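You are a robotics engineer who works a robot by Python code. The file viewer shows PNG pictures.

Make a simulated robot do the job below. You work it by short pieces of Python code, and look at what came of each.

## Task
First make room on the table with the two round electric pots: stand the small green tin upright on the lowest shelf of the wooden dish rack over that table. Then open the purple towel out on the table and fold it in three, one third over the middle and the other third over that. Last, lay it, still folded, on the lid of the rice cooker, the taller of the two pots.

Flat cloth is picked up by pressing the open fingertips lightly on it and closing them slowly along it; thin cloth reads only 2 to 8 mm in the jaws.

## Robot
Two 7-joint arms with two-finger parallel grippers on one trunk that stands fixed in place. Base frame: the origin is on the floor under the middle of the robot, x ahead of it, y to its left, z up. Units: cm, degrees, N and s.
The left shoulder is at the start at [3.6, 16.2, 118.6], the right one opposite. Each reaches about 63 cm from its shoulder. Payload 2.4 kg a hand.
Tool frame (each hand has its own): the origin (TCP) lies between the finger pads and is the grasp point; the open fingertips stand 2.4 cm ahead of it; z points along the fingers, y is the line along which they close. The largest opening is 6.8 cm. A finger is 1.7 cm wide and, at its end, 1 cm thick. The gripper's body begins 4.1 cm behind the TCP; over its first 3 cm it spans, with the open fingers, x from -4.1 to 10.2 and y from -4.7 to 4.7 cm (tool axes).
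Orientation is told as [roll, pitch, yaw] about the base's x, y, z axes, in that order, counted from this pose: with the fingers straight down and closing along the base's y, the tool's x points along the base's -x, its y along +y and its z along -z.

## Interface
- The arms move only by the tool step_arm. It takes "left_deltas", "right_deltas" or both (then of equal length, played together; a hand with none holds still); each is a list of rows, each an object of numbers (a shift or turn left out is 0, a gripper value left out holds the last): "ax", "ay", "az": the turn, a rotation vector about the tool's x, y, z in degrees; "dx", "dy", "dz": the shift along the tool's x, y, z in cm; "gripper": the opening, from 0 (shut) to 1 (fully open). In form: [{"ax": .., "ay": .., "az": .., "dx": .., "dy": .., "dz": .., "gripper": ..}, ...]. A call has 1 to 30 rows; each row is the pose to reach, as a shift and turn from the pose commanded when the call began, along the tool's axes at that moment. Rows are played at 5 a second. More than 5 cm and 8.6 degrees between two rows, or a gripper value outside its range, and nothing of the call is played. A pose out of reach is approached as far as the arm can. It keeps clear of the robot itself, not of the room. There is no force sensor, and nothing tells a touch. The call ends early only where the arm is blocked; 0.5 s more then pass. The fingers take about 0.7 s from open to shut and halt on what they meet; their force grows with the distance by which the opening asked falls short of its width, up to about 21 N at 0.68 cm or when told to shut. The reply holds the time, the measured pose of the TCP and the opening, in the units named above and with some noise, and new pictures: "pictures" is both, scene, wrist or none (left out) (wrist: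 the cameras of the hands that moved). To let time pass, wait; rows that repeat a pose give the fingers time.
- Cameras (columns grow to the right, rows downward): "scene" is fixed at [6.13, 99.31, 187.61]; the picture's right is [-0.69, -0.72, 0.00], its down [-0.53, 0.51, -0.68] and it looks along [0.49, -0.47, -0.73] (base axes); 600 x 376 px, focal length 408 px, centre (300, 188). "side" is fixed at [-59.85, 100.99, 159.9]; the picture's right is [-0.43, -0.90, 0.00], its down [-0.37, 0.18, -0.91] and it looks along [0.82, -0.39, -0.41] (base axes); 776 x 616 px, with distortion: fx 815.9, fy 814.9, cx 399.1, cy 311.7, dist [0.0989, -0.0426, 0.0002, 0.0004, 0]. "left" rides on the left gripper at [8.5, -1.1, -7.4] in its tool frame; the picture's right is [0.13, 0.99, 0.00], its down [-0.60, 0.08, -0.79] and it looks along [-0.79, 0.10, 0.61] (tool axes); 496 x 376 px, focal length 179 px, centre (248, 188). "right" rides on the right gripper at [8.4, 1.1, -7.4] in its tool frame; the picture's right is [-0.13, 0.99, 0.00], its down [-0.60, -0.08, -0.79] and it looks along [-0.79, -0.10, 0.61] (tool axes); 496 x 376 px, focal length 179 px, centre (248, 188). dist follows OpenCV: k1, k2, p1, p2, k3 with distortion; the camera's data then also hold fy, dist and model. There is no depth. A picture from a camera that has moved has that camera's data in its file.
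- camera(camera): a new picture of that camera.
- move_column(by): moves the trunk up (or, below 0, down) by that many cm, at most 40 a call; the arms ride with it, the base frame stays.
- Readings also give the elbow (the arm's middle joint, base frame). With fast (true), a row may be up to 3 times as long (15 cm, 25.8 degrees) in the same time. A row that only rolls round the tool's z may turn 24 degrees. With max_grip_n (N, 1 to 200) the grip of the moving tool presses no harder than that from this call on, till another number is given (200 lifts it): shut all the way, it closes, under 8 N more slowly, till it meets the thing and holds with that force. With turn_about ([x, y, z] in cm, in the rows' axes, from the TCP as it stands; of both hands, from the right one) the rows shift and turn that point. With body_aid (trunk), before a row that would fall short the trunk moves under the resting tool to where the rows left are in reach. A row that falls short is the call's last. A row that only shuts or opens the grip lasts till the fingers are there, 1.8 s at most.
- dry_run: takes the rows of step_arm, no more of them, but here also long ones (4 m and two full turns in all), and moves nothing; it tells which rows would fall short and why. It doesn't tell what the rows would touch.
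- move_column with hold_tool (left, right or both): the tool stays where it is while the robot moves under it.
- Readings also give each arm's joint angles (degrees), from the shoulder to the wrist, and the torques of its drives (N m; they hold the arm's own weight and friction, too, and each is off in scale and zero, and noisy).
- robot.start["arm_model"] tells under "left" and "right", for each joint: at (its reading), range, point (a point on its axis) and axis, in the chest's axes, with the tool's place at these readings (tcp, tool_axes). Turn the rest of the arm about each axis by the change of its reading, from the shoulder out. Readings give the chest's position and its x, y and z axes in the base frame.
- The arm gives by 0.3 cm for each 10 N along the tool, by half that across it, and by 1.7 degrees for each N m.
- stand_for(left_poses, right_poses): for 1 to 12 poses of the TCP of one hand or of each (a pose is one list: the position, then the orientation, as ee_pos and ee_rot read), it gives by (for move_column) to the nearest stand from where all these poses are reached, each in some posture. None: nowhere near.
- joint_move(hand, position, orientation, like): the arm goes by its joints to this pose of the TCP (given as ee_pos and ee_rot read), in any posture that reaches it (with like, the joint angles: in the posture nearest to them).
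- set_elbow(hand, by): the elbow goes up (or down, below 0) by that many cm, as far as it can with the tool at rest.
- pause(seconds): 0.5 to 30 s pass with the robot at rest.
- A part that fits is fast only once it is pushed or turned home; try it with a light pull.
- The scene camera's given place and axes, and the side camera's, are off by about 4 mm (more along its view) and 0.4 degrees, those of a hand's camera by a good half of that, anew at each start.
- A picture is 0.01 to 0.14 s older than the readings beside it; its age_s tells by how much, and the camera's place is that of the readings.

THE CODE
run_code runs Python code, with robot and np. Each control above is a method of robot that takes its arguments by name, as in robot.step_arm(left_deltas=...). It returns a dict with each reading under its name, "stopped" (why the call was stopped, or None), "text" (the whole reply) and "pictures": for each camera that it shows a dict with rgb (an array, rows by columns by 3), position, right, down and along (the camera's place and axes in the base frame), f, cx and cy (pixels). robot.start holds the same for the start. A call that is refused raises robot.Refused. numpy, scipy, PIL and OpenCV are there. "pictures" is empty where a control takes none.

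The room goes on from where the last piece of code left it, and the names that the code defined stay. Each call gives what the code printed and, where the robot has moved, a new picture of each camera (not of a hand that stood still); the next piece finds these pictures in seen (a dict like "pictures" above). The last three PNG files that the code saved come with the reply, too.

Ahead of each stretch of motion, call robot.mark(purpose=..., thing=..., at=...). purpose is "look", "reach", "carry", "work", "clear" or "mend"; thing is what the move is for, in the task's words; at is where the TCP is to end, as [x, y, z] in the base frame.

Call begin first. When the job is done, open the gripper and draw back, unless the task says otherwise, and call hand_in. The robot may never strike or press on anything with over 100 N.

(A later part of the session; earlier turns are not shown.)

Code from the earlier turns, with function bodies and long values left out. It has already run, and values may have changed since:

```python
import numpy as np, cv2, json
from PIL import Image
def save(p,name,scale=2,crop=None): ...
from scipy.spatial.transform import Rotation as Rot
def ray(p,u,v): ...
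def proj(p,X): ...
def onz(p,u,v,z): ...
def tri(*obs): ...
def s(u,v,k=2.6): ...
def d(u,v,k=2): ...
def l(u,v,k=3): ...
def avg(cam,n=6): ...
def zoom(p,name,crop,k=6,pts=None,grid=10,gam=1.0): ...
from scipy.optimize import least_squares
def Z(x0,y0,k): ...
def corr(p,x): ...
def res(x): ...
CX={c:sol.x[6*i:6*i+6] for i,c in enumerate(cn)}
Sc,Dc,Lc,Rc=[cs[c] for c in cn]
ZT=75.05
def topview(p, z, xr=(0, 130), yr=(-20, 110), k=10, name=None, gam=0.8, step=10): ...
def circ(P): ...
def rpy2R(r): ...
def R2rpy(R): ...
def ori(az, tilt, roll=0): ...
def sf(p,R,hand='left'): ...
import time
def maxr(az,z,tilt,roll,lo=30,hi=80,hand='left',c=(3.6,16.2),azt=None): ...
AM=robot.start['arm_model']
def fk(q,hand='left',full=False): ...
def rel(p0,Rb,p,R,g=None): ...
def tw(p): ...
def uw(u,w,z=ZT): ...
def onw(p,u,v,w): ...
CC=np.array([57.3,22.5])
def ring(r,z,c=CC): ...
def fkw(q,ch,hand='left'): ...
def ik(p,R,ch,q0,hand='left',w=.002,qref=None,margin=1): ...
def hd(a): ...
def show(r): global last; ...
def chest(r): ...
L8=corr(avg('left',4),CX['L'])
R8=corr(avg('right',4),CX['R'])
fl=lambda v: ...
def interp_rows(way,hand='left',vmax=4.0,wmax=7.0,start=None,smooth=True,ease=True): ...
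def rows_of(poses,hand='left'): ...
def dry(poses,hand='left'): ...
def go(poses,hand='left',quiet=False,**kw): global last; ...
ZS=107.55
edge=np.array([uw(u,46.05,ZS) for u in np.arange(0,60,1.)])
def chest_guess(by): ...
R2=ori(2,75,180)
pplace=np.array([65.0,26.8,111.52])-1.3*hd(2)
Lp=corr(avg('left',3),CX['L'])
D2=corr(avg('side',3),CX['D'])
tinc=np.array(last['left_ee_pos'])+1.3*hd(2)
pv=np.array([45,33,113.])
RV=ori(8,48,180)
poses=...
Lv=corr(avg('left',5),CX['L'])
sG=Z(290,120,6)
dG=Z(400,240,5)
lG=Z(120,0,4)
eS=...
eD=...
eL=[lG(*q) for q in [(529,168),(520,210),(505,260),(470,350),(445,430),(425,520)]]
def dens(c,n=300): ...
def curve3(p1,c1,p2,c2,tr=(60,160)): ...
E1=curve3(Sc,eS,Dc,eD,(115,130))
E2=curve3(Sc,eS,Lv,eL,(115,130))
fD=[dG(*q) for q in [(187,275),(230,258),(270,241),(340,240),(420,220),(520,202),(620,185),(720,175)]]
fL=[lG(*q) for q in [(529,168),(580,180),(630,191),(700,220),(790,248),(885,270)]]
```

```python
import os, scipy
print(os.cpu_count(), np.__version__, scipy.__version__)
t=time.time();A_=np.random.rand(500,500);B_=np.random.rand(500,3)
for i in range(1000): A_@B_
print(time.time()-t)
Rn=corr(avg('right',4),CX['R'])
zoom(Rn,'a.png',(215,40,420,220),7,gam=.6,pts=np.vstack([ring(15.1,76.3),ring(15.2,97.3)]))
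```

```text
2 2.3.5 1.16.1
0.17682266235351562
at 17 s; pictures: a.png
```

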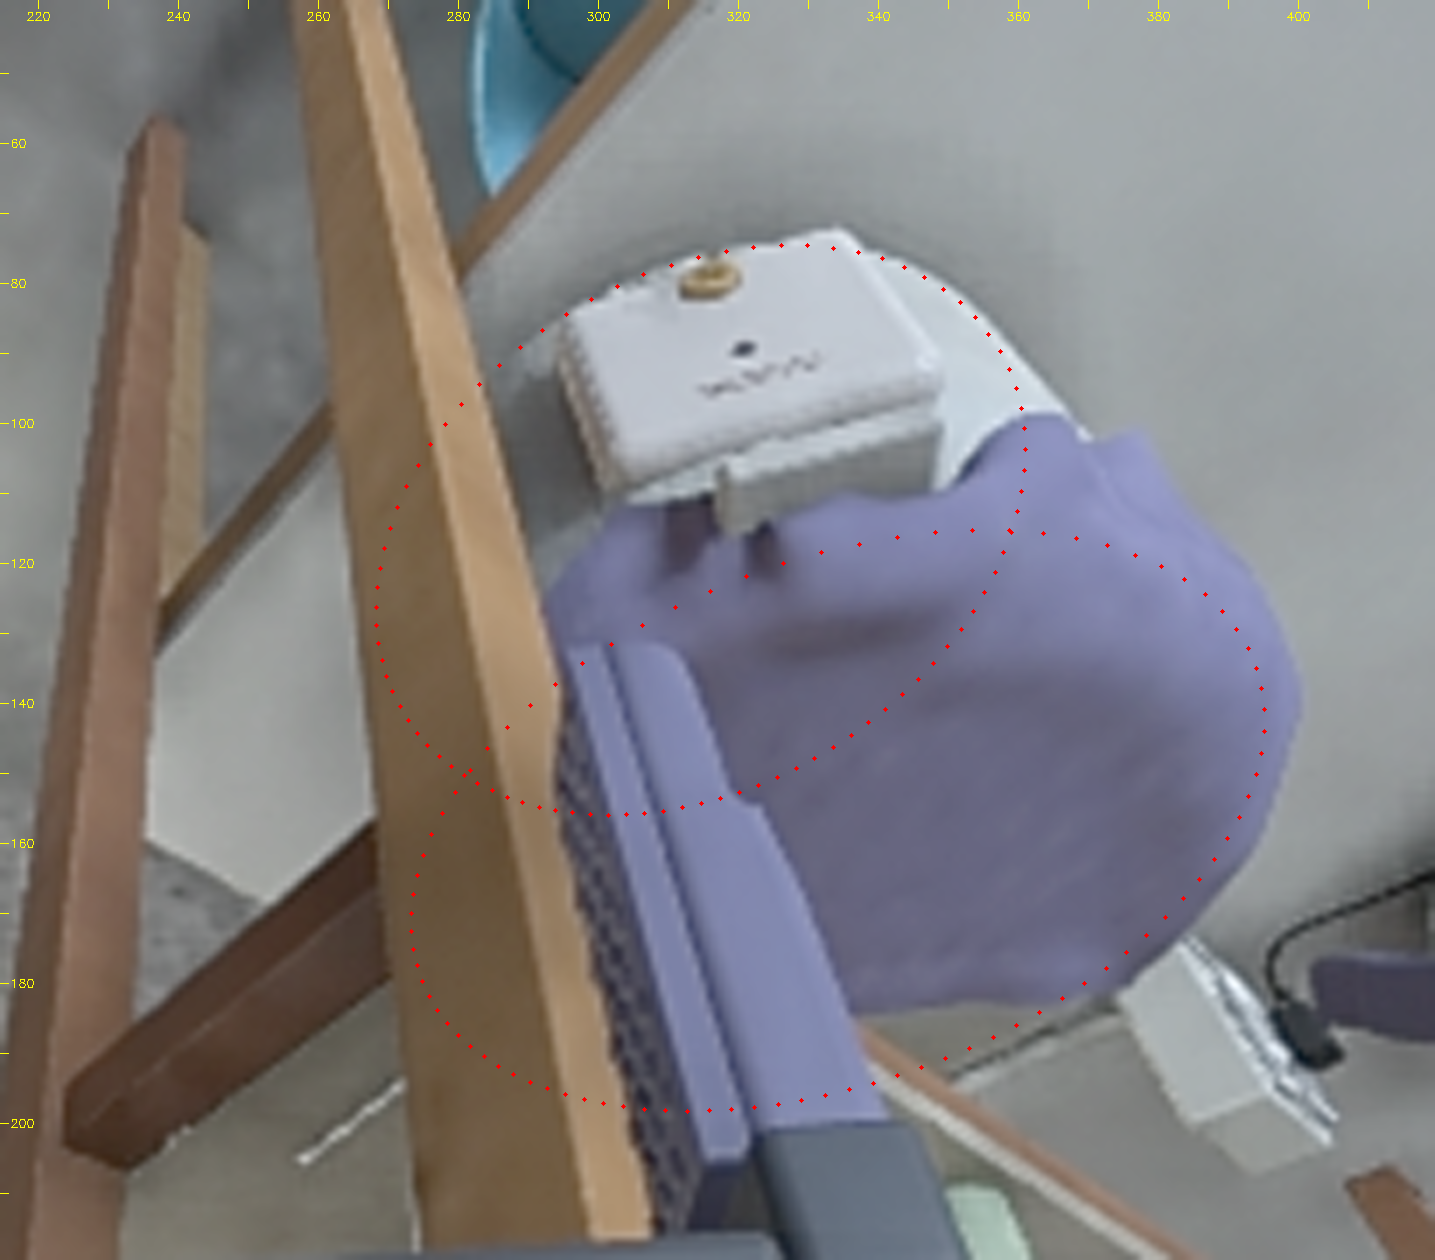

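```python
import scipy.sparse as sps
from scipy.spatial import cKDTree
class Cloth:
    def __init__(s,W=22.6,Ln=32,nx=15,ny=21,c=1.8,shear=.02,mu=.6,mus=.5,th=.3,drag=2.5):
        s.nx,s.ny=nx,ny;s.W,s.L=W,Ln;s.mu=mu;s.mus=mus;s.th=th;s.drag=drag
        hx,hy=W/(nx-1),Ln/(ny-1);s.h=(hx,hy)
        I=np.arange(nx*ny).reshape(nx,ny);s.I=I;N=nx*ny
        s.uv=np.stack(np.meshgrid(np.arange(nx)*hx,np.arange(ny)*hy,indexing='ij'),-1).reshape(-1,2)
        E=[np.c_[I[:-1].ravel(),I[1:].ravel()],np.c_[I[:,:-1].ravel(),I[:,1:].ravel()],np.c_[I[:-1,:-1].ravel(),I[1:,1:].ravel()],np.c_[I[1:,:-1].ravel(),I[:-1,1:].ravel()]]
        Y=1.2e6
        s.k=np.concatenate([np.full(len(e),Y*f) for e,f in zip(E,[1,1,shear,shear])]);E=np.vstack(E);s.E=E
        s.l0=np.linalg.norm(s.uv[E[:,0]]-s.uv[E[:,1]],axis=1)
        m=len(E);s.Dm=sps.csr_matrix((np.r_[np.ones(m),-np.ones(m)],(np.r_[np.arange(m),np.arange(m)],np.r_[E[:,1],E[:,0]])),shape=(m,N));s.DT=s.Dm.T.tocsr()
        d2=lambda n,h:sps.diags([1.,-2,1],[0,1,2],shape=(n-2,n))/h**2
        d1=lambda n,h:sps.diags([-1.,1],[0,1],shape=(n-1,n))/h
        A=sps.kron(d2(nx,hx),sps.eye(ny));B=sps.kron(sps.eye(nx),d2(ny,hy));C=sps.kron(d1(nx,hx),d1(ny,hy))
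        s.K=(981*c**3*hx*hy*(A.T@A+B.T@B+1.0*C.T@C)).tocsr()
        s.m=hx*hy
        T=[]
        for i in range(nx-1):
            for j in range(ny-1):
                a,b,c_,d_=I[i,j],I[i+1,j],I[i+1,j+1],I[i,j+1]
                T+=[(a,b,c_),(a,c_,d_)] if (i+j)%2 else [(a,b,d_),(b,c_,d_)]
        s.T=np.array(T);s.Tuv=s.uv[s.T].mean(1)
        s.V=np.zeros((N,3));s.pin=None;s.cooker=True;s.selfc=True;s.cnt=0;s.pairs=None
    def sdf(s,X):
        u=(X[:,0]-12.1+X[:,1]-42.95)*.70711;w=(X[:,0]-12.1-X[:,1]+42.95)*.70711
        q=np.stack([-u,-w,X[:,2]-ZT],1);qp=np.maximum(q,0);o=np.sqrt((qp**2).sum(1));im=q.argmax(1)
        dd=np.where(o>0,o,q.max(1));n=np.where((o>0)[:,None],qp/(o[:,None]+1e-12),np.eye(3)[im])
        n=np.stack([-(n[:,0]+n[:,1])*.70711,-(n[:,0]-n[:,1])*.70711,n[:,2]],1)
        if s.cooker:
            rx=X[:,:2]-CC;r=np.sqrt((rx**2).sum(1));a=np.maximum(r-12.4,0);b=np.maximum(X[:,2]-97.1,0);o=np.sqrt(a*a+b*b)+1e-9
            d2=o-2.8;n2=np.c_[rx*(a/o/(r+1e-9))[:,None],b/o];k=d2<dd
            dd=np.where(k,d2,dd);n=np.where(k[:,None],n2,n)
        return dd-s.th/2,n
    def upd(s):
        X=s.X;C=X[s.T].mean(1)
        M=cKDTree(X).sparse_distance_matrix(cKDTree(C),max(s.h)*1.0+.3,output_type='ndarray')
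        i,j=M['i'],M['j'];k=np.linalg.norm(s.uv[i]-s.Tuv[j],axis=1)>1.7*max(s.h);i,j=i[k],j[k]
        if len(i)==0: s.pairs=None;return
        t=s.T[j];a=X[t[:,0]];e1=X[t[:,1]]-a;e2=X[t[:,2]]-a;n=np.cross(e1,e2);A=np.linalg.norm(n,axis=1)+1e-9;n/=A[:,None];r=X[i]-a
        b1=(np.cross(r,e2)*n).sum(1)/A;b2=(np.cross(e1,r)*n).sum(1)/A;B=np.c_[1-b1-b2,b1,b2];h=(r*n).sum(1)
        k=(B.min(1)>-.12)&(abs(h)<s.th+.5)
        i,t,B,n,h=i[k],t[k],B[k],n[k],h[k]
        if len(i)==0: s.pairs=None;return
        n*=np.sign(h)[:,None];m=len(i)
        Gm=sps.csr_matrix((np.c_[np.ones(m),-B].ravel(),(np.repeat(np.arange(m),4),np.c_[i,t].ravel())),shape=(m,len(X)))
        s.pairs=(Gm,Gm.T.tocsr(),n)
    def step(s,dt,target=None):
        X,V=s.X,s.V
        e=s.Dm@X;l=np.sqrt((e*e).sum(1));e/=l[:,None]
        f=s.k*((l-s.l0)+2e-4*((s.Dm@V)*e).sum(1))
        F=-(s.DT@(e*f[:,None]))-s.K@(X+2e-3*V)
        if s.selfc:
            if s.cnt%8==0: s.upd()
            s.cnt+=1
            if s.pairs is not None:
                Gm,GT,n=s.pairs;h=((Gm@X)*n).sum(1);v=Gm@V;vn=(v*n).sum(1)
                fn=np.where(h<s.th,np.maximum(s.m*(1.2e5*(s.th-h)-150*vn),0),0);vt=v-vn[:,None]*n;sv=np.sqrt((vt*vt).sum(1))+1e-9
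                F+=GT@(n*fn[:,None]-vt*(np.minimum(s.mus*fn,s.m*350*sv)/sv)[:,None])
        V+=dt*(F/s.m-s.drag*V);V[:,2]-=981*dt
        dd,n=s.sdf(X);vn=(V*n).sum(1);need=np.maximum(np.where(dd>0,-dd/dt,np.minimum(-dd/dt*.1,10))-vn,0)
        k=need>0
        if k.any():
            vt=V[k]-vn[k,None]*n[k];sv=np.sqrt((vt*vt).sum(1))+1e-9
            V[k]+=need[k,None]*n[k]-vt*np.minimum(1,s.mu*need[k]/sv)[:,None]
        if target is not None: V[s.pin]=(target-X[s.pin])/dt
        X+=dt*V
    def run(s,T,fn=None,dt=6e-4):
        n=int(T/dt)
        for i in range(n):
            if fn is not None and i%10==0:
                a=s.X[s.pin].copy();b=fn(min(1,(i+10)/n))
            s.step(dt,None if fn is None else a+(b-a)*((i%10)+1)/10)
def render(X,T,p,crop,k=3,bg=True,lab=None):
    x0,y0,x1,y1=crop
    im=cv2.resize(np.ascontiguousarray(p['rgb'][y0:y1,x0:x1]),None,fx=k,fy=k) if bg else np.full(((y1-y0)*k,(x1-x0)*k,3),150,np.uint8)
    uv=(proj(p,X)-[x0,y0])*k;C=X[T].mean(1);n=np.cross(X[T[:,1]]-X[T[:,0]],X[T[:,2]]-X[T[:,0]]);n/=np.linalg.norm(n,axis=1)[:,None]
    v=p['position']-C;dist=np.linalg.norm(v,axis=1);fr=(n*v).sum(1)>0;li=np.array([-.5,.3,.8]);li/=np.linalg.norm(li)
    sh=.45+.55*np.abs(n@li)
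    for t in np.argsort(-dist):
        col=(np.array([170,150,250]) if fr[t] else np.array([250,170,120]))*sh[t]
        cv2.fillConvexPoly(im,np.round(uv[T[t]]).astype(np.int32),tuple(int(c) for c in col))
    if lab: cv2.putText(im,lab,(5,15),0,.5,(255,255,0),1)
    return im
def on_lid(**kw):
    c=Cloth(**kw)
    ex=np.array([-1,.04,0]);ey=np.array([-.04,-1,0])
    c.X=np.array([62,35.4,100.2])+c.uv[:,:1]*ex+c.uv[:,1:]*ey
    c.selfc=False;c.drag=8;c.run(1.0);c.drag=kw.get('drag',2.5);c.selfc=True
    return c
ims=[];t=time.time()
for cc,sh in [(1.0,.02),(1.6,.02),(2.2,.02),(1.0,.3),(1.6,.3),(1.6,.003)]:
    c=on_lid(c=cc,shear=sh);A=c.X[c.I[-1,0]];print(cc,sh,A,np.linalg.norm(A[:2]-CC),c.X[c.I[0,0]],c.X[c.I[-1,-1]])
    ims.append(render(c.X,c.T,Dc,(410,250,630,420),2,lab=f'{cc} {sh}'))
print(time.time()-t)
Image.fromarray(np.vstack([np.hstack(ims[:3]),np.hstack(ims[3:])])).save('a.png')
```

```text
1.0 0.02 [45.28 32.27 90.93] 15.488899363802462 [61.99 35.36 99.75] [45.76 11.81 86.63]
1.6 0.02 [45.54 32.37 90.94] 15.353721934200394 [61.99 35.36 99.75] [45.49 11.93 86.6 ]
2.2 0.02 [45.45 32.51 90.93] 15.511220790784897 [62.   35.36 99.75] [46.14 11.96 86.49]
1.0 0.3 [45.35 32.19 91.26] 15.381493880741507 [61.97 35.32 99.78] [45.54 11.34 87.3 ]
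1.6 0.3 [45.33 32.35 91.29] 15.500736621281888 [61.99 35.32 99.77] [46.25 11.65 87.27]
1.6 0.003 [45.88 32.85 90.16] 15.417358515427706 [62.   35.36 99.75] [46.17 11.93 84.97]
5.334563255310059
at 17 s; pictures: a.png
```

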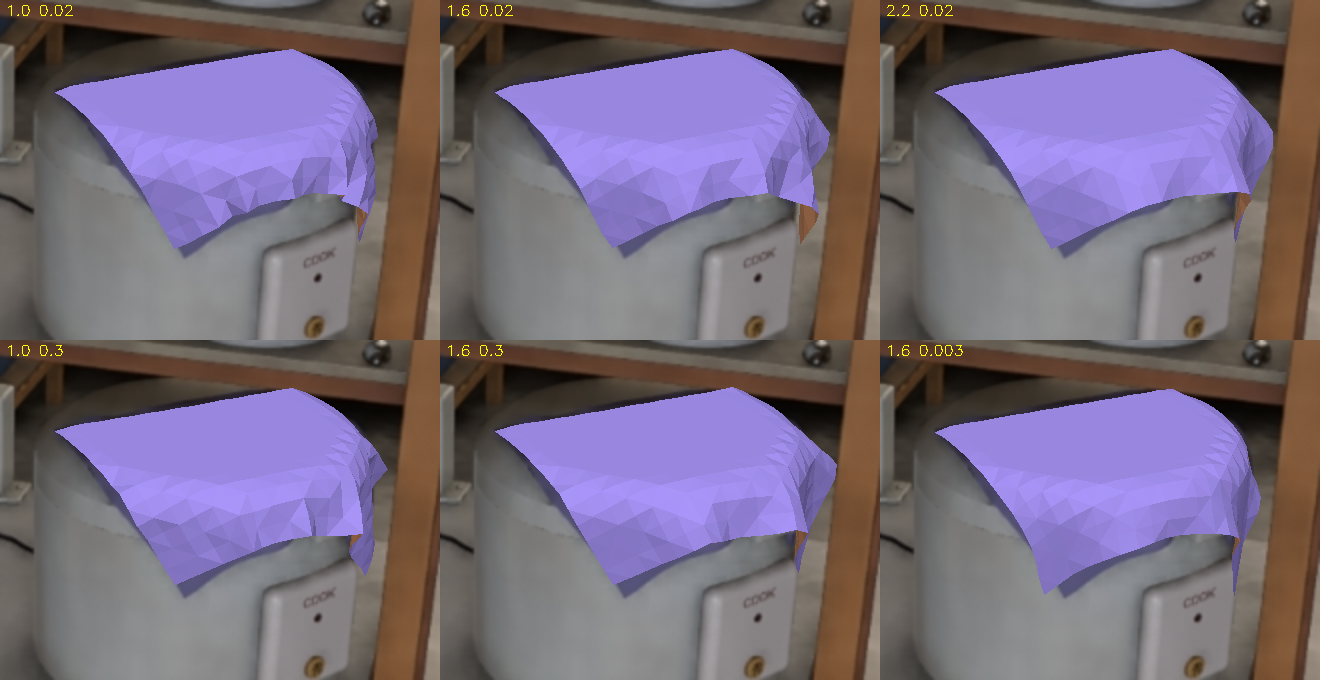

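```python
zoom(Dc,'a.png',(500,255,620,375),10,gam=.55,pts=np.array([[62,y,100.1] for y in range(6,22,2)]))
o,dd=ray(Dc,584.5,352.5)
for t_ in np.arange(148,160,1.5):
    P=o+t_*dd;print(P,np.linalg.norm(P[:2]-CC),proj(R8,P),proj(Lc,P))
ims=[]
for W,Ln,cc,sh in [(24,24,1.6,.02),(24,24,2.4,.02),(24,24,3.2,.02),(24,27,2.4,.02),(24,24,2.4,.3),(24,27,2.4,.004)]:
    c=on_lid(W=W,Ln=Ln,nx=15,ny=15,c=cc,shear=sh);A=c.X[c.I[-1,0]];print(cc,sh,A,np.linalg.norm(A[:2]-CC),c.X[c.I[0,0]],c.X[c.I[-1,-1]])
    ims.append(render(c.X,c.T,Dc,(410,250,630,420),2,lab=f'{Ln} {cc} {sh}'))
Image.fromarray(np.vstack([np.hstack(ims[:3]),np.hstack(ims[3:])])).save('b.png')
```

```text
[41.85 16.65 93.32] 16.52002330050398 [[312.36 108.23]] [[210.12 119.65]]
[42.88 15.8  92.64] 15.900844438866436 [[307.25 111.43]] [[207.52 121.27]]
[43.91 14.94 91.96] 15.373643614501914 [[302.45 114.43]] [[205.04 122.82]]
[44.94 14.09 91.29] 14.948155812649658 [[297.93 117.25]] [[202.66 124.3 ]]
[45.97 13.23 90.61] 14.633256182737956 [[293.67 119.91]] [[200.39 125.72]]
[47.01 12.38 89.94] 14.436183391633532 [[289.66 122.42]] [[198.21 127.08]]
[48.04 11.53 89.26] 14.361788726372618 [[285.86 124.79]] [[196.11 128.38]]
[49.07 10.67 88.59] 14.411972107310723 [[282.27 127.03]] [[194.1  129.63]]
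1.6 0.02 [45.37 32.45 89.68] 15.535709292495866 [62.   35.36 99.75] [43.8  14.4  90.98]
2.4 0.02 [45.35 32.35 89.68] 15.488095158011129 [62.01 35.36 99.75] [43.76 14.42 90.99]
3.2 0.02 [44.5  32.94 89.78] 16.5208544856602 [62.01 35.37 99.85] [42.78 14.02 91.17]
2.4 0.02 [45.36 32.44 89.65] 15.536701448712893 [62.   35.36 99.75] [44.88 13.3  89.07]
2.4 0.3 [44.92 32.29 90.14] 15.783069494258065 [61.98 35.36 99.76] [43.44 14.59 91.36]
2.4 0.004 [45.36 33.01 88.94] 15.900713366201998 [61.99 35.36 99.75] [44.9  12.79 88.22]
at 17 s; pictures: a.png, b.png
```

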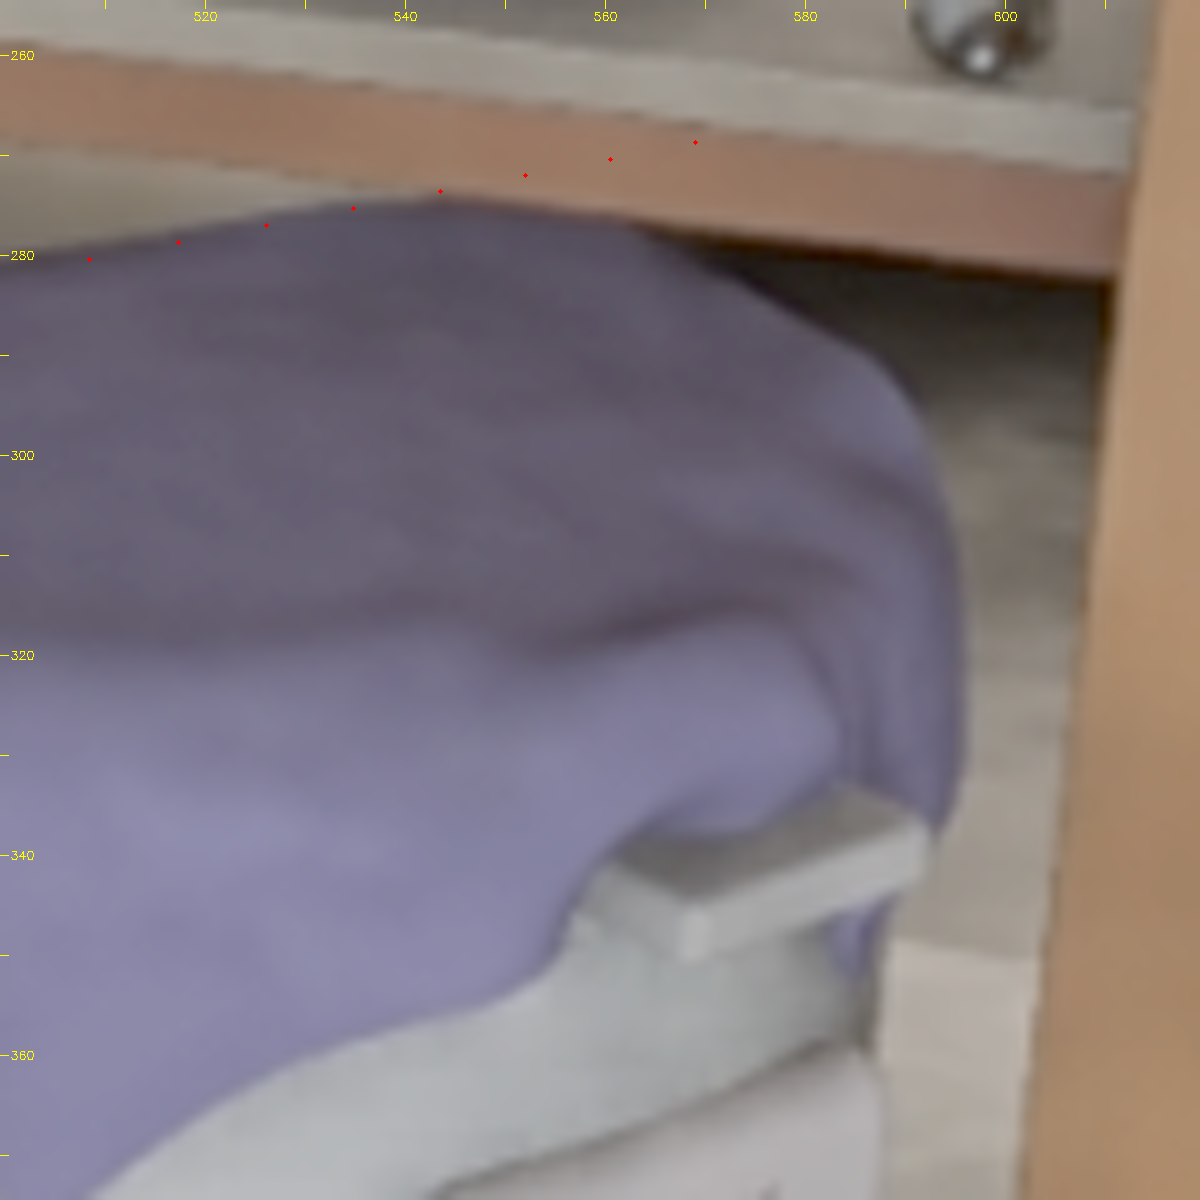

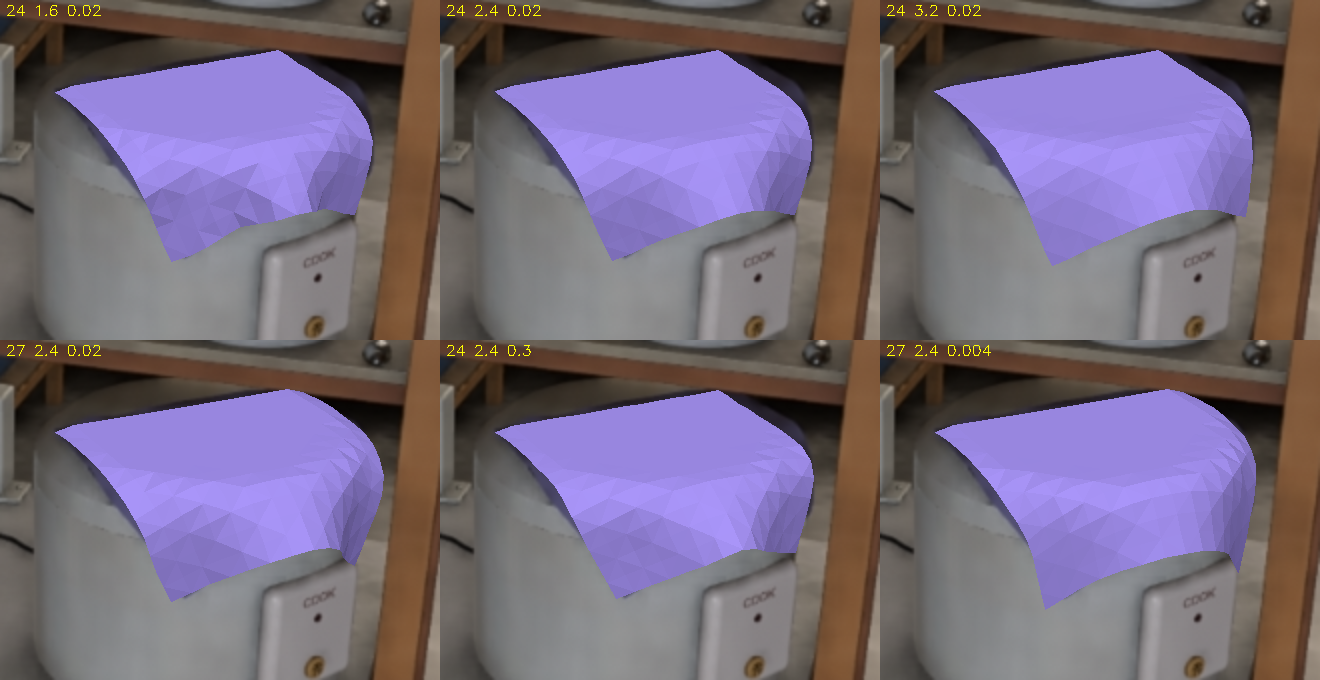

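```python
import copy
def frame(yaw,pitch):
    # tail direction at azimuth yaw, dipping by pitch; returns axes (edge dir for +i, tail dir)
    t_=hd(yaw)*np.cos(np.radians(pitch))+np.array([0,0,-np.sin(np.radians(pitch))]);e=hd(yaw-90);return e,t_
def pinrun(c,keys,snap=None):
    # keys: (T,pos,yaw,pitch)
    out=[]
    for T,pos,yaw,pitch in keys:
        p0,y0,h0=c.hand;pos=np.array(pos,float)
        def fn(s_):
            e,t_=frame(y0+(yaw-y0)*s_,h0+(pitch-h0)*s_);P=p0+(pos-p0)*s_
            return P+c.loc[:,:1]*e+c.loc[:,1:]*t_
        c.run(T,fn);c.hand=(pos,yaw,pitch);out.append(c.X.copy())
    return out
def grab(c,ii,jj,yaw,pitch=0,si=1,sj=1):
    c.pin=c.I[np.ix_(ii,jj)].ravel();loc=c.uv[c.pin]-c.uv[c.pin].mean(0);c.loc=loc*[si,sj];c.hand=(c.X[c.pin].mean(0),yaw,pitch)
def release(c,T=.6): c.pin=None;c.run(T);return c.X.copy()
TOP={'position':uw(14,15,400),'right':-hd(45),'down':-hd(-45),'along':np.array([0,0,-1.]),'f':1600,'cx':120,'cy':120}
def top(X,T,lab=None,k=1):
    im=render(X,T,TOP,(0,0,240,240),k,False,lab)
    q=(proj(TOP,[uw(0,60),uw(0,0),uw(60,0)])*k).astype(np.int32);cv2.polylines(im,[q],False,(0,0,0),1)
    q=(proj(TOP,ring(15.2,80))*k).astype(np.int32);cv2.polylines(im,[q],False,(0,0,0),1)
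    return im
def sheet(rows,name):
    w=max(sum(i.shape[1] for i in r) for r in rows)
    Image.fromarray(np.vstack([np.pad(np.hstack(r),((0,0),(0,w-sum(i.shape[1] for i in r)),(0,0))) for r in rows])).save(name)
def sview(X,T,lab=None): return cv2.resize(render(X,T,Dc,(300,236,640,616),1,lab=lab),(215,240))
rows=[];t=time.time()
for cc in [1.3,2.2]:
    c0=on_lid(W=23,Ln=30,nx=14,ny=18,c=cc,shear=.02);grab(c0,[6,7],[0,1],-90,0)
    p_=c0.hand[0]
    pinrun(c0,[(.5,p_+[0,1,4],-90,70)])
    for nm,keys in [('hang',[(1.,[47,44,109],-70,80),(1,uw(12,24,108),-45,90),(.6,uw(12,25,103),-45,90),(1.4,uw(12,6,84),-45,60),(.6,uw(12,0,77.5),-45,45)]),
                    ('direct',[(1.,[44,43,102],-65,60),(1,uw(12,9,92),-45,45),(.6,uw(12,1,86),-45,45),(.6,uw(12,-2,83),-45,45),(.6,uw(12,0,77.5),-45,45)])]:
        c=copy.deepcopy(c0);o=pinrun(c,keys);o.append(release(c))
        rows.append([sview(x,c.T,f'{nm} {cc}') for x in o]+[top(o[-1],c.T)])
print(time.time()-t);sheet(rows,'a.png')
```

```text
25.41365933418274
at 17 s; pictures: a.png
```

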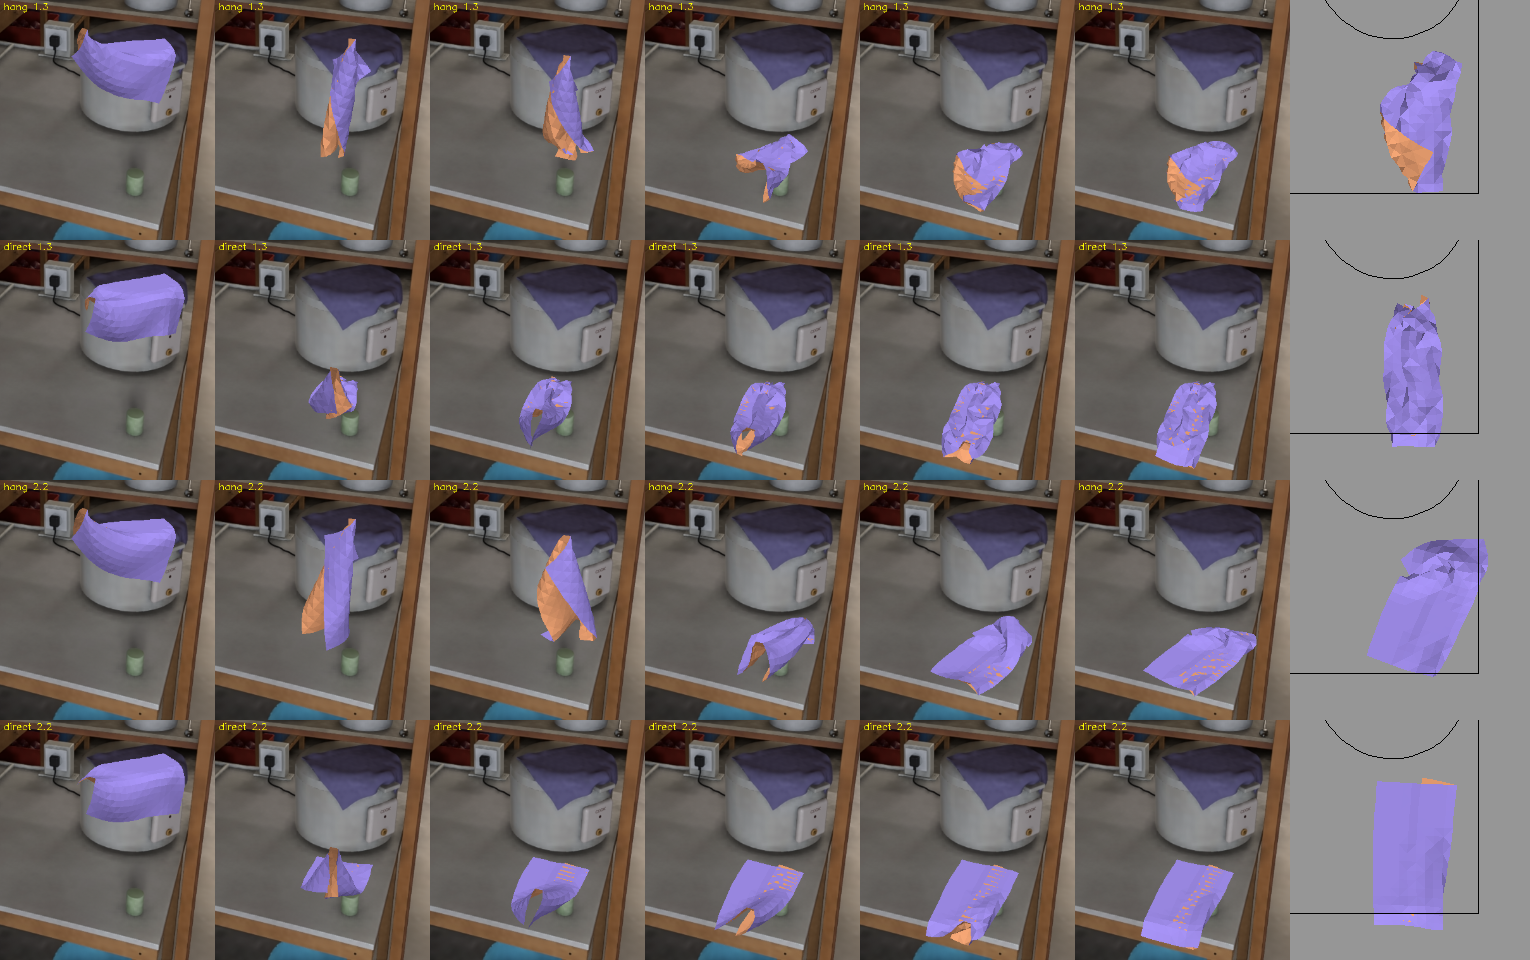

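```python
def upd(s):
    X=s.X;C=X[s.T].mean(1)
    M=cKDTree(X).sparse_distance_matrix(cKDTree(C),max(s.h)*.85+.5,output_type='ndarray')
    i,j=M['i'],M['j'];k=((s.uv[i]-s.Tuv[j])**2).sum(1)>(1.7*max(s.h))**2;i,j=i[k],j[k]
    if len(i)==0: s.pairs=None;s.hist=None;return
    t=s.T[j];a=X[t[:,0]];e1=X[t[:,1]]-a;e2=X[t[:,2]]-a;n=np.cross(e1,e2);A=np.linalg.norm(n,axis=1)+1e-9;n/=A[:,None];r=X[i]-a
    b1=(np.cross(r,e2)*n).sum(1)/A;b2=(np.cross(e1,r)*n).sum(1)/A;B=np.c_[1-b1-b2,b1,b2];h=(r*n).sum(1)
    k=(B.min(1)>-.15)&(abs(h)<s.th+.5)
    i,j,t,B,n,h=i[k],j[k],t[k],B[k],n[k],h[k]
    if len(i)==0: s.pairs=None;s.hist=None;return
    sg=np.sign(h);key=i*10000+j
    if getattr(s,'hist',None) is not None:
        hk,hs=s.hist;q=np.clip(np.searchsorted(hk,key),0,len(hk)-1);sg=np.where(hk[q]==key,hs[q],sg)
    o=np.argsort(key);s.hist=(key[o],sg[o])
    n*=sg[:,None];m=len(i)
    Gm=sps.csr_matrix((np.c_[np.ones(m),-B].ravel(),np.c_[i,t].ravel(),np.arange(m+1)*4),shape=(m,len(X)))
    s.pairs=(Gm,Gm.T,n)
Cloth.upd=upd
rows=[];t=time.time()
for cc in [1.3,1.8,2.4,3.0]:
    c0=on_lid(W=23,Ln=30,nx=14,ny=18,c=cc,shear=.02,th=.45,drag=4);grab(c0,[6,7],[0,1],-90,0)
    p_=c0.hand[0]
    pinrun(c0,[(.5,p_+[0,1,4],-90,70)])
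    keys=[(1.,[48,45,108],-100,80),(1.3,uw(30,16,108),-135,90),(.6,uw(30,16,103),-135,95),(.8,uw(20,16,93),-135,120),(.8,uw(10,16,85),-135,140),(.8,uw(1,16,77.5),-135,150)]
    c=copy.deepcopy(c0);o=pinrun(c,keys);o.append(release(c))
    rows.append([sview(x,c.T,f'{cc}') for x in o[1:]]+[top(o[-1],c.T)])
print(time.time()-t);sheet(rows,'a.png')
```

```text
31.11850357055664
at 17 s; pictures: a.png
```

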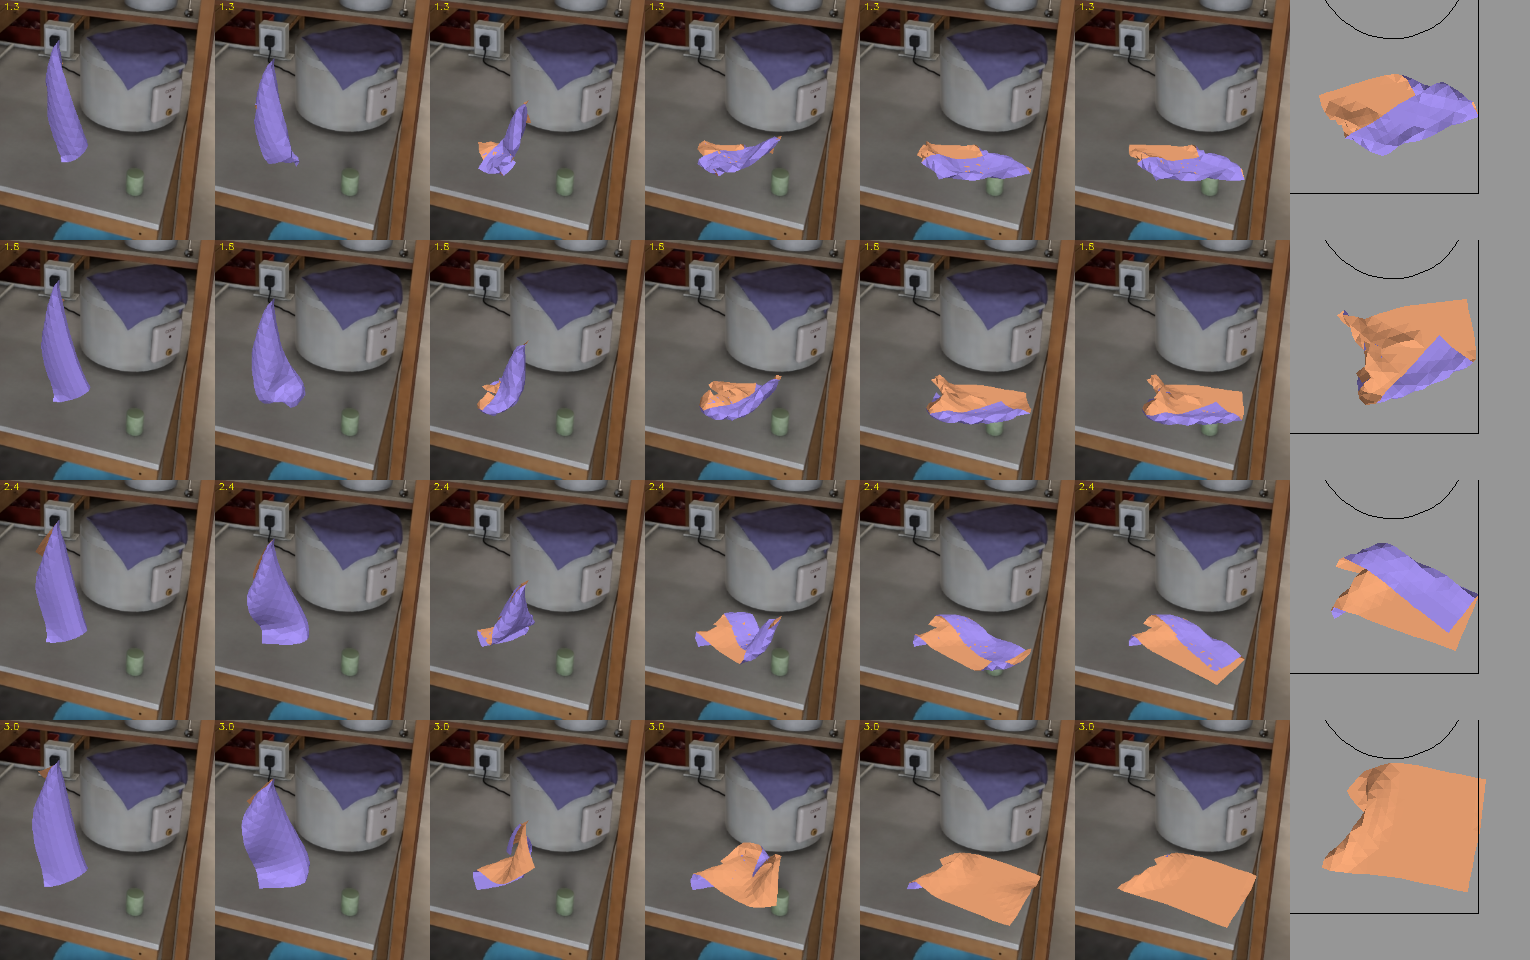

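```python
def cover(X,T):
    im=np.zeros((400,400),np.uint8);q=np.round((tw(X)+20)*5*4).astype(np.int32)
    for t_ in T: cv2.fillConvexPoly(im,q[t_],1,shift=2)
    return im.sum()/25
def cyl(a,r,z): return np.r_[CC+r*hd(a)[:2],z]
def trial(keys,W=23,Ln=30,ii=(6,7),jj=(0,1),lab='',**kw):
    c=on_lid(W=W,Ln=Ln,nx=14,ny=18,shear=kw.pop('shear',.02),th=.45,drag=4,**kw);grab(c,list(ii),list(jj),-90,0)
    o=pinrun(c,keys);o.append(release(c,.4))
    return c,o,cover(o[-1],c.T)/(W*Ln)
rows=[];t=time.time()
for cc,mu in [(1.5,.6),(2.2,.6),(1.5,1.),(2.2,1.)]:
    keys=[(.6,cyl(120,19,99),-68,0),(.8,cyl(130,19.5,90),-52,-30),(.7,cyl(135,21,81),-45,-30),(.7,cyl(135,29,78),-45,0),(1.2,uw(16,0,77),-45,10)]
    c,o,cv=trial(keys,c=cc,mu=mu)
    rows.append([sview(x,c.T,f'{cc} {mu}') for x in o]+[top(o[-1],c.T,'%.2f'%cv)])
print(time.time()-t);sheet(rows,'a.png')
```

```text
21.85922336578369
at 17 s; pictures: a.png
```

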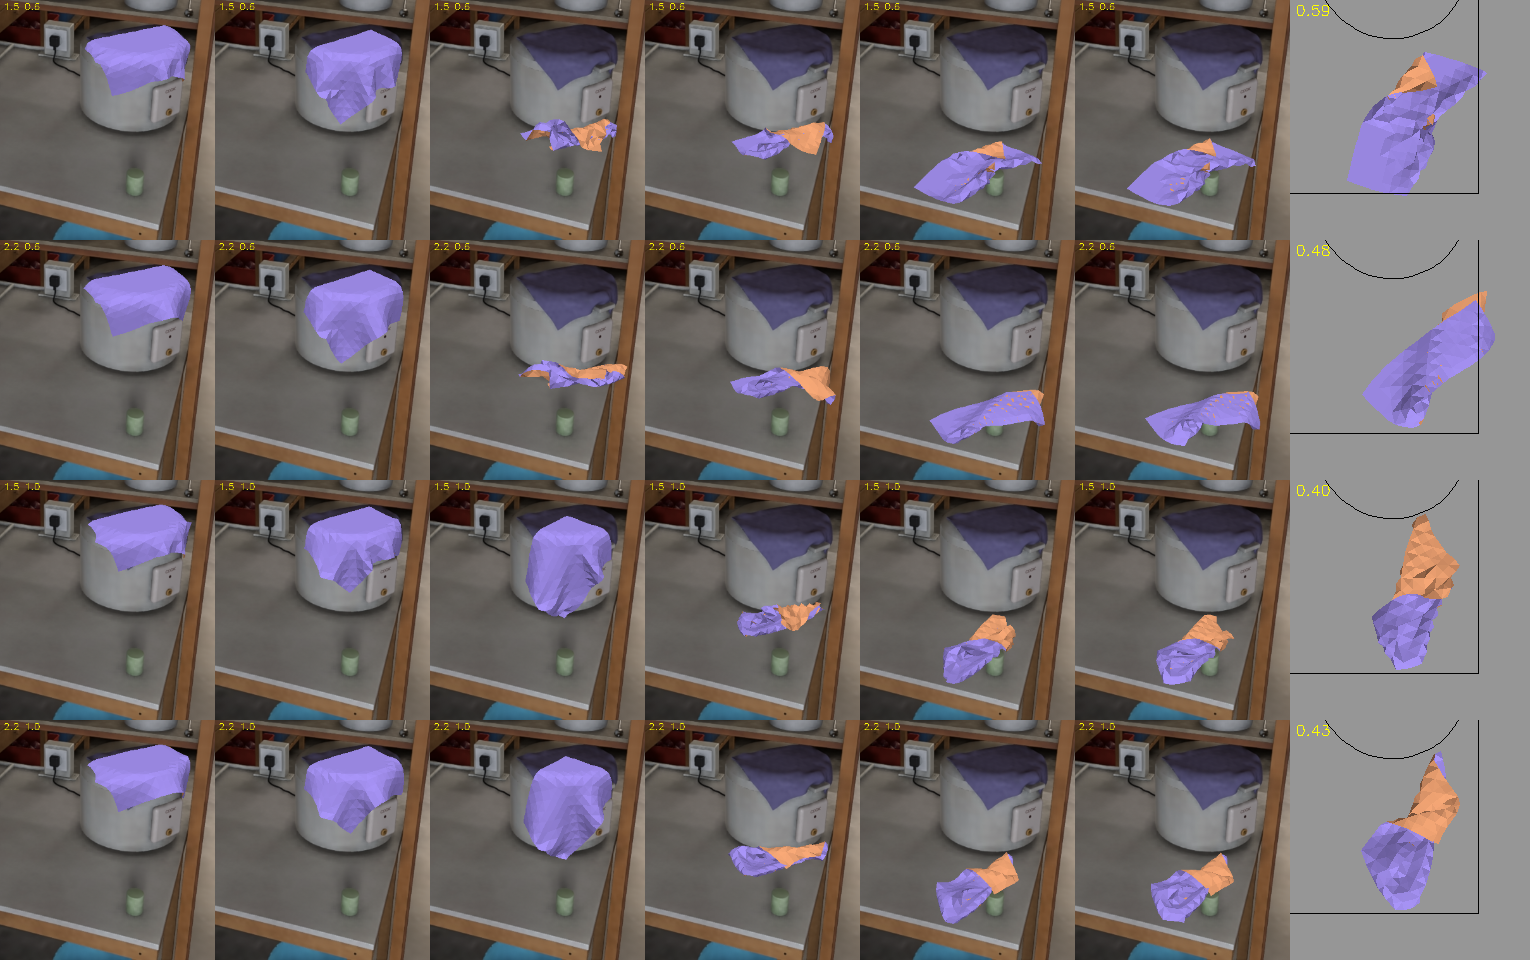

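```python
def grabR(c,idx):
    c.pin=np.array(idx).ravel();P=c.X[c.pin];c.hp=P.mean(0);c.hR=np.eye(3);c.locR=P-c.hp
def runR(c,keys):
    # keys: (T,pos,Rotation matrix relative to grasp time)
    out=[]
    for T,pos,R in keys:
        p0,Ra=c.hp,c.hR;pos=np.array(pos,float);rv=Rot.from_matrix(R@Ra.T).as_rotvec()
        def fn(s_): return p0+(pos-p0)*s_+c.locR@(Rot.from_rotvec(rv*s_).as_matrix()@Ra).T
        c.run(T,fn);c.hp,c.hR=pos,R;out.append(c.X.copy())
    return out
def Rz(a): return Rot.from_euler('z',a,degrees=True).as_matrix()
def Rdip(az,a): return Rot.from_rotvec(hd(az+90)*np.radians(a)).as_matrix()
rows=[];t=time.time();HANG={}
for cc in [1.3,1.8,2.4,3.0]:
    c=on_lid(W=23,Ln=30,nx=14,ny=18,c=cc,shear=.02,th=.45,drag=4);grabR(c,c.I[:2,:2])
    # corner B: diagonal runs toward azimuth -128
    H=lambda az,dip:Rdip(az,dip)@Rz(az+128)
    o=runR(c,[(.8,[57,42,108],H(-128,70)),(1.2,uw(31,22,116),H(-145,90)),(1.,uw(31,22,116),H(-145,90))])
    HANG[cc]=copy.deepcopy(c)
    o=o[-1:]+runR(c,[(.7,uw(28,21,108),H(-105,95)),(.8,uw(20,16,96),H(-105,120)),(.8,uw(10,10,85),H(-105,140)),(.8,uw(2,5,77),H(-105,150))]);o.append(release(c,.4))
    rows.append([sview(x,c.T,f'{cc}') for x in o]+[top(o[-1],c.T,'%.2f'%(cover(o[-1],c.T)/690))])
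print(time.time()-t);sheet(rows,'a.png')
```

```text
39.50553631782532
at 17 s; pictures: a.png
```

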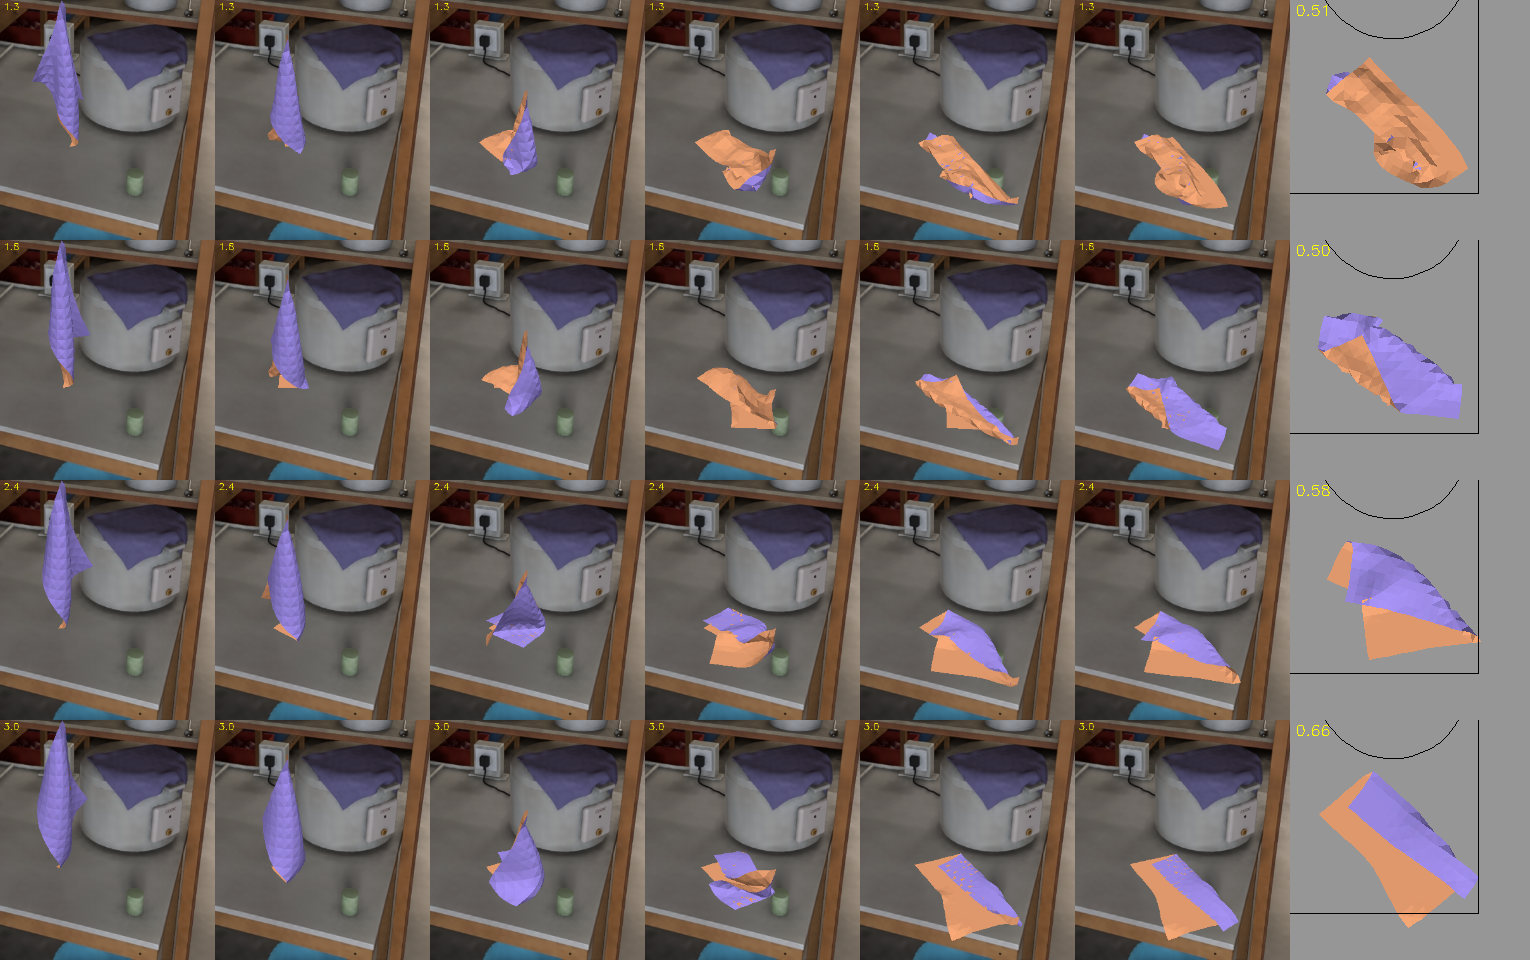

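```python
def reach_pos(p,ch,hand='right',tiltmax=70,q0=None,margin=2):
    rg=np.array(AM[hand]['range']);lo,hi=rg[:,0]+margin,rg[:,1]-margin
    best=None
    for qi in ([q0] if q0 is not None else [[80,-15,-70,50,0,30,0],[80,15,70,50,0,30,0]]):
        def f(q):
            T,A,pts=fkw(q,ch,hand);tip=T+2.0*A[:,2]
            return np.r_[tip-p,20*max(0,A[2,2]+np.cos(np.radians(tiltmax))),1e-3*(q-qi)]
        s_=least_squares(f,np.clip(qi,lo+.01,hi-.01),bounds=(lo,hi),max_nfev=40)
        e=np.linalg.norm(f(s_.x)[:4])
        if best is None or e<best[0]: best=(e,s_.x)
    return best
for by in [-20,-30,-40]:
    c_=chest_guess(by);print('by',by)
    for w in [30,25,20,15,10]:
        print(w,[(u,round(reach_pos(uw(u,w,76),c_)[0],1)) for u in [-3,1,5,10,15]])
e,q=reach_pos(uw(1,20,76),chest_guess(-30));T,A,pts=fkw(q,chest_guess(-30),'right');print(q,pts,A)
```

```text
by -20
30 [(-3, np.float64(0.0)), (1, np.float64(0.0)), (5, np.float64(0.0)), (10, np.float64(0.0)), (15, np.float64(2.9))]
25 [(-3, np.float64(0.0)), (1, np.float64(0.0)), (5, np.float64(0.0)), (10, np.float64(0.3)), (15, np.float64(4.6))]
20 [(-3, np.float64(0.0)), (1, np.float64(0.0)), (5, np.float64(0.0)), (10, np.float64(2.7)), (15, np.float64(6.8))]
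15 [(-3, np.float64(0.0)), (1, np.float64(0.0)), (5, np.float64(1.6)), (10, np.float64(5.4)), (15, np.float64(9.4))]
10 [(-3, np.float64(0.0)), (1, np.float64(2.0)), (5, np.float64(4.8)), (10, np.float64(8.4)), (15, np.float64(12.3))]
by -30
30 [(-3, np.float64(0.0)), (1, np.float64(0.0)), (5, np.float64(0.0)), (10, np.float64(0.0)), (15, np.float64(0.6))]
25 [(-3, np.float64(0.0)), (1, np.float64(0.0)), (5, np.float64(0.0)), (10, np.float64(0.0)), (15, np.float64(2.8))]
20 [(-3, np.float64(0.0)), (1, np.float64(0.0)), (5, np.float64(0.0)), (10, np.float64(1.5)), (15, np.float64(5.4))]
15 [(-3, np.float64(0.0)), (1, np.float64(0.0)), (5, np.float64(1.4)), (10, np.float64(4.7)), (15, np.float64(8.4))]
10 [(-3, np.float64(0.9)), (1, np.float64(2.8)), (5, np.float64(5.1)), (10, np.float64(8.2)), (15, np.float64(11.6))]
by -40
30 [(-3, np.float64(0.0)), (1, np.float64(0.0)), (5, np.float64(0.0)), (10, np.float64(0.0)), (15, np.float64(0.0))]
25 [(-3, np.float64(0.0)), (1, np.float64(0.0)), (5, np.float64(0.0)), (10, np.float64(0.0)), (15, np.float64(2.1))]
20 [(-3, np.float64(0.0)), (1, np.float64(0.0)), (5, np.float64(0.0)), (10, np.float64(1.4)), (15, np.float64(5.0))]
15 [(-3, np.float64(0.0)), (1, np.float64(0.0)), (5, np.float64(1.7)), (10, np.float64(4.8)), (15, np.float64(8.2))]
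10 [(-3, np.float64(1.9)), (1, np.float64(3.7)), (5, np.float64(5.7)), (10, np.float64(8.5)), (15, np.float64(11.7))]
[ 93.22 -16.71 -92.57  64.62 -35.35  41.53   0.  ] [[  8.49 -10.14  88.23]
 [  8.49 -16.25  88.22]
 [ 15.26 -14.18  87.01]
 [ 30.28  -6.87  84.21]
 [ 33.85  -0.28  83.34]
 [ 35.97  14.54  82.36]
 [ 33.31  18.97  80.48]] [[ 0.76  0.43 -0.48]
 [ 0.58 -0.12  0.8 ]
 [ 0.29 -0.89 -0.34]]
at 17 s; pictures: none, as the robot has not moved
```

```python
def flat(u0=1,w0=4,W=23,Ln=30,**kw):
    c=Cloth(W=W,Ln=Ln,nx=14,ny=19,th=.4,drag=4,**kw);c.cooker=False
    c.X=np.array([uw(u0+b,w0+a,ZT+.2) for a,b in c.uv]);return c
def folderr(c,u0=1,w0=4,both=False):
    b=c.uv[:,1];L3=c.L/3
    tgt=np.where(b>2*L3,4*L3-b,b)
    if both: tgt=np.where(b<L3,2*L3-b,tgt)
    e=np.linalg.norm(tw(c.X)-np.c_[u0+tgt,w0+c.uv[:,0]],axis=1);return e.mean(),e.max()
rows=[];t=time.time()
for cc in [1.2,1.7,2.2]:
    row=[]
    for hgt,over in [(8,0),(4,0),(9,3)]:
        c=flat(c=cc,shear=.02);grabR(c,c.I[6:8,-2:]);p_=tw(c.hp)
        H=lambda dip:Rdip(225,dip)
        keys=[(.4,uw(p_[0]-1.5,p_[1],ZT+min(3,hgt)),H(70)),(.6,uw(21,p_[1],ZT+hgt),H(100)),(.6,uw(14-over,p_[1],ZT+hgt*.6),H(140)),(.5,uw(11.8,p_[1],ZT+1.5),H(160))]
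        o=runR(c,keys);o.append(release(c,.4))
        row+=[sview(o[2],c.T,f'{cc} h{hgt}'),top(o[-1],c.T,'%.1f %.1f'%folderr(c))]
    rows.append(row)
print(time.time()-t);sheet(rows,'a.png')
```

```text
27.062073945999146
at 17 s; pictures: a.png
```

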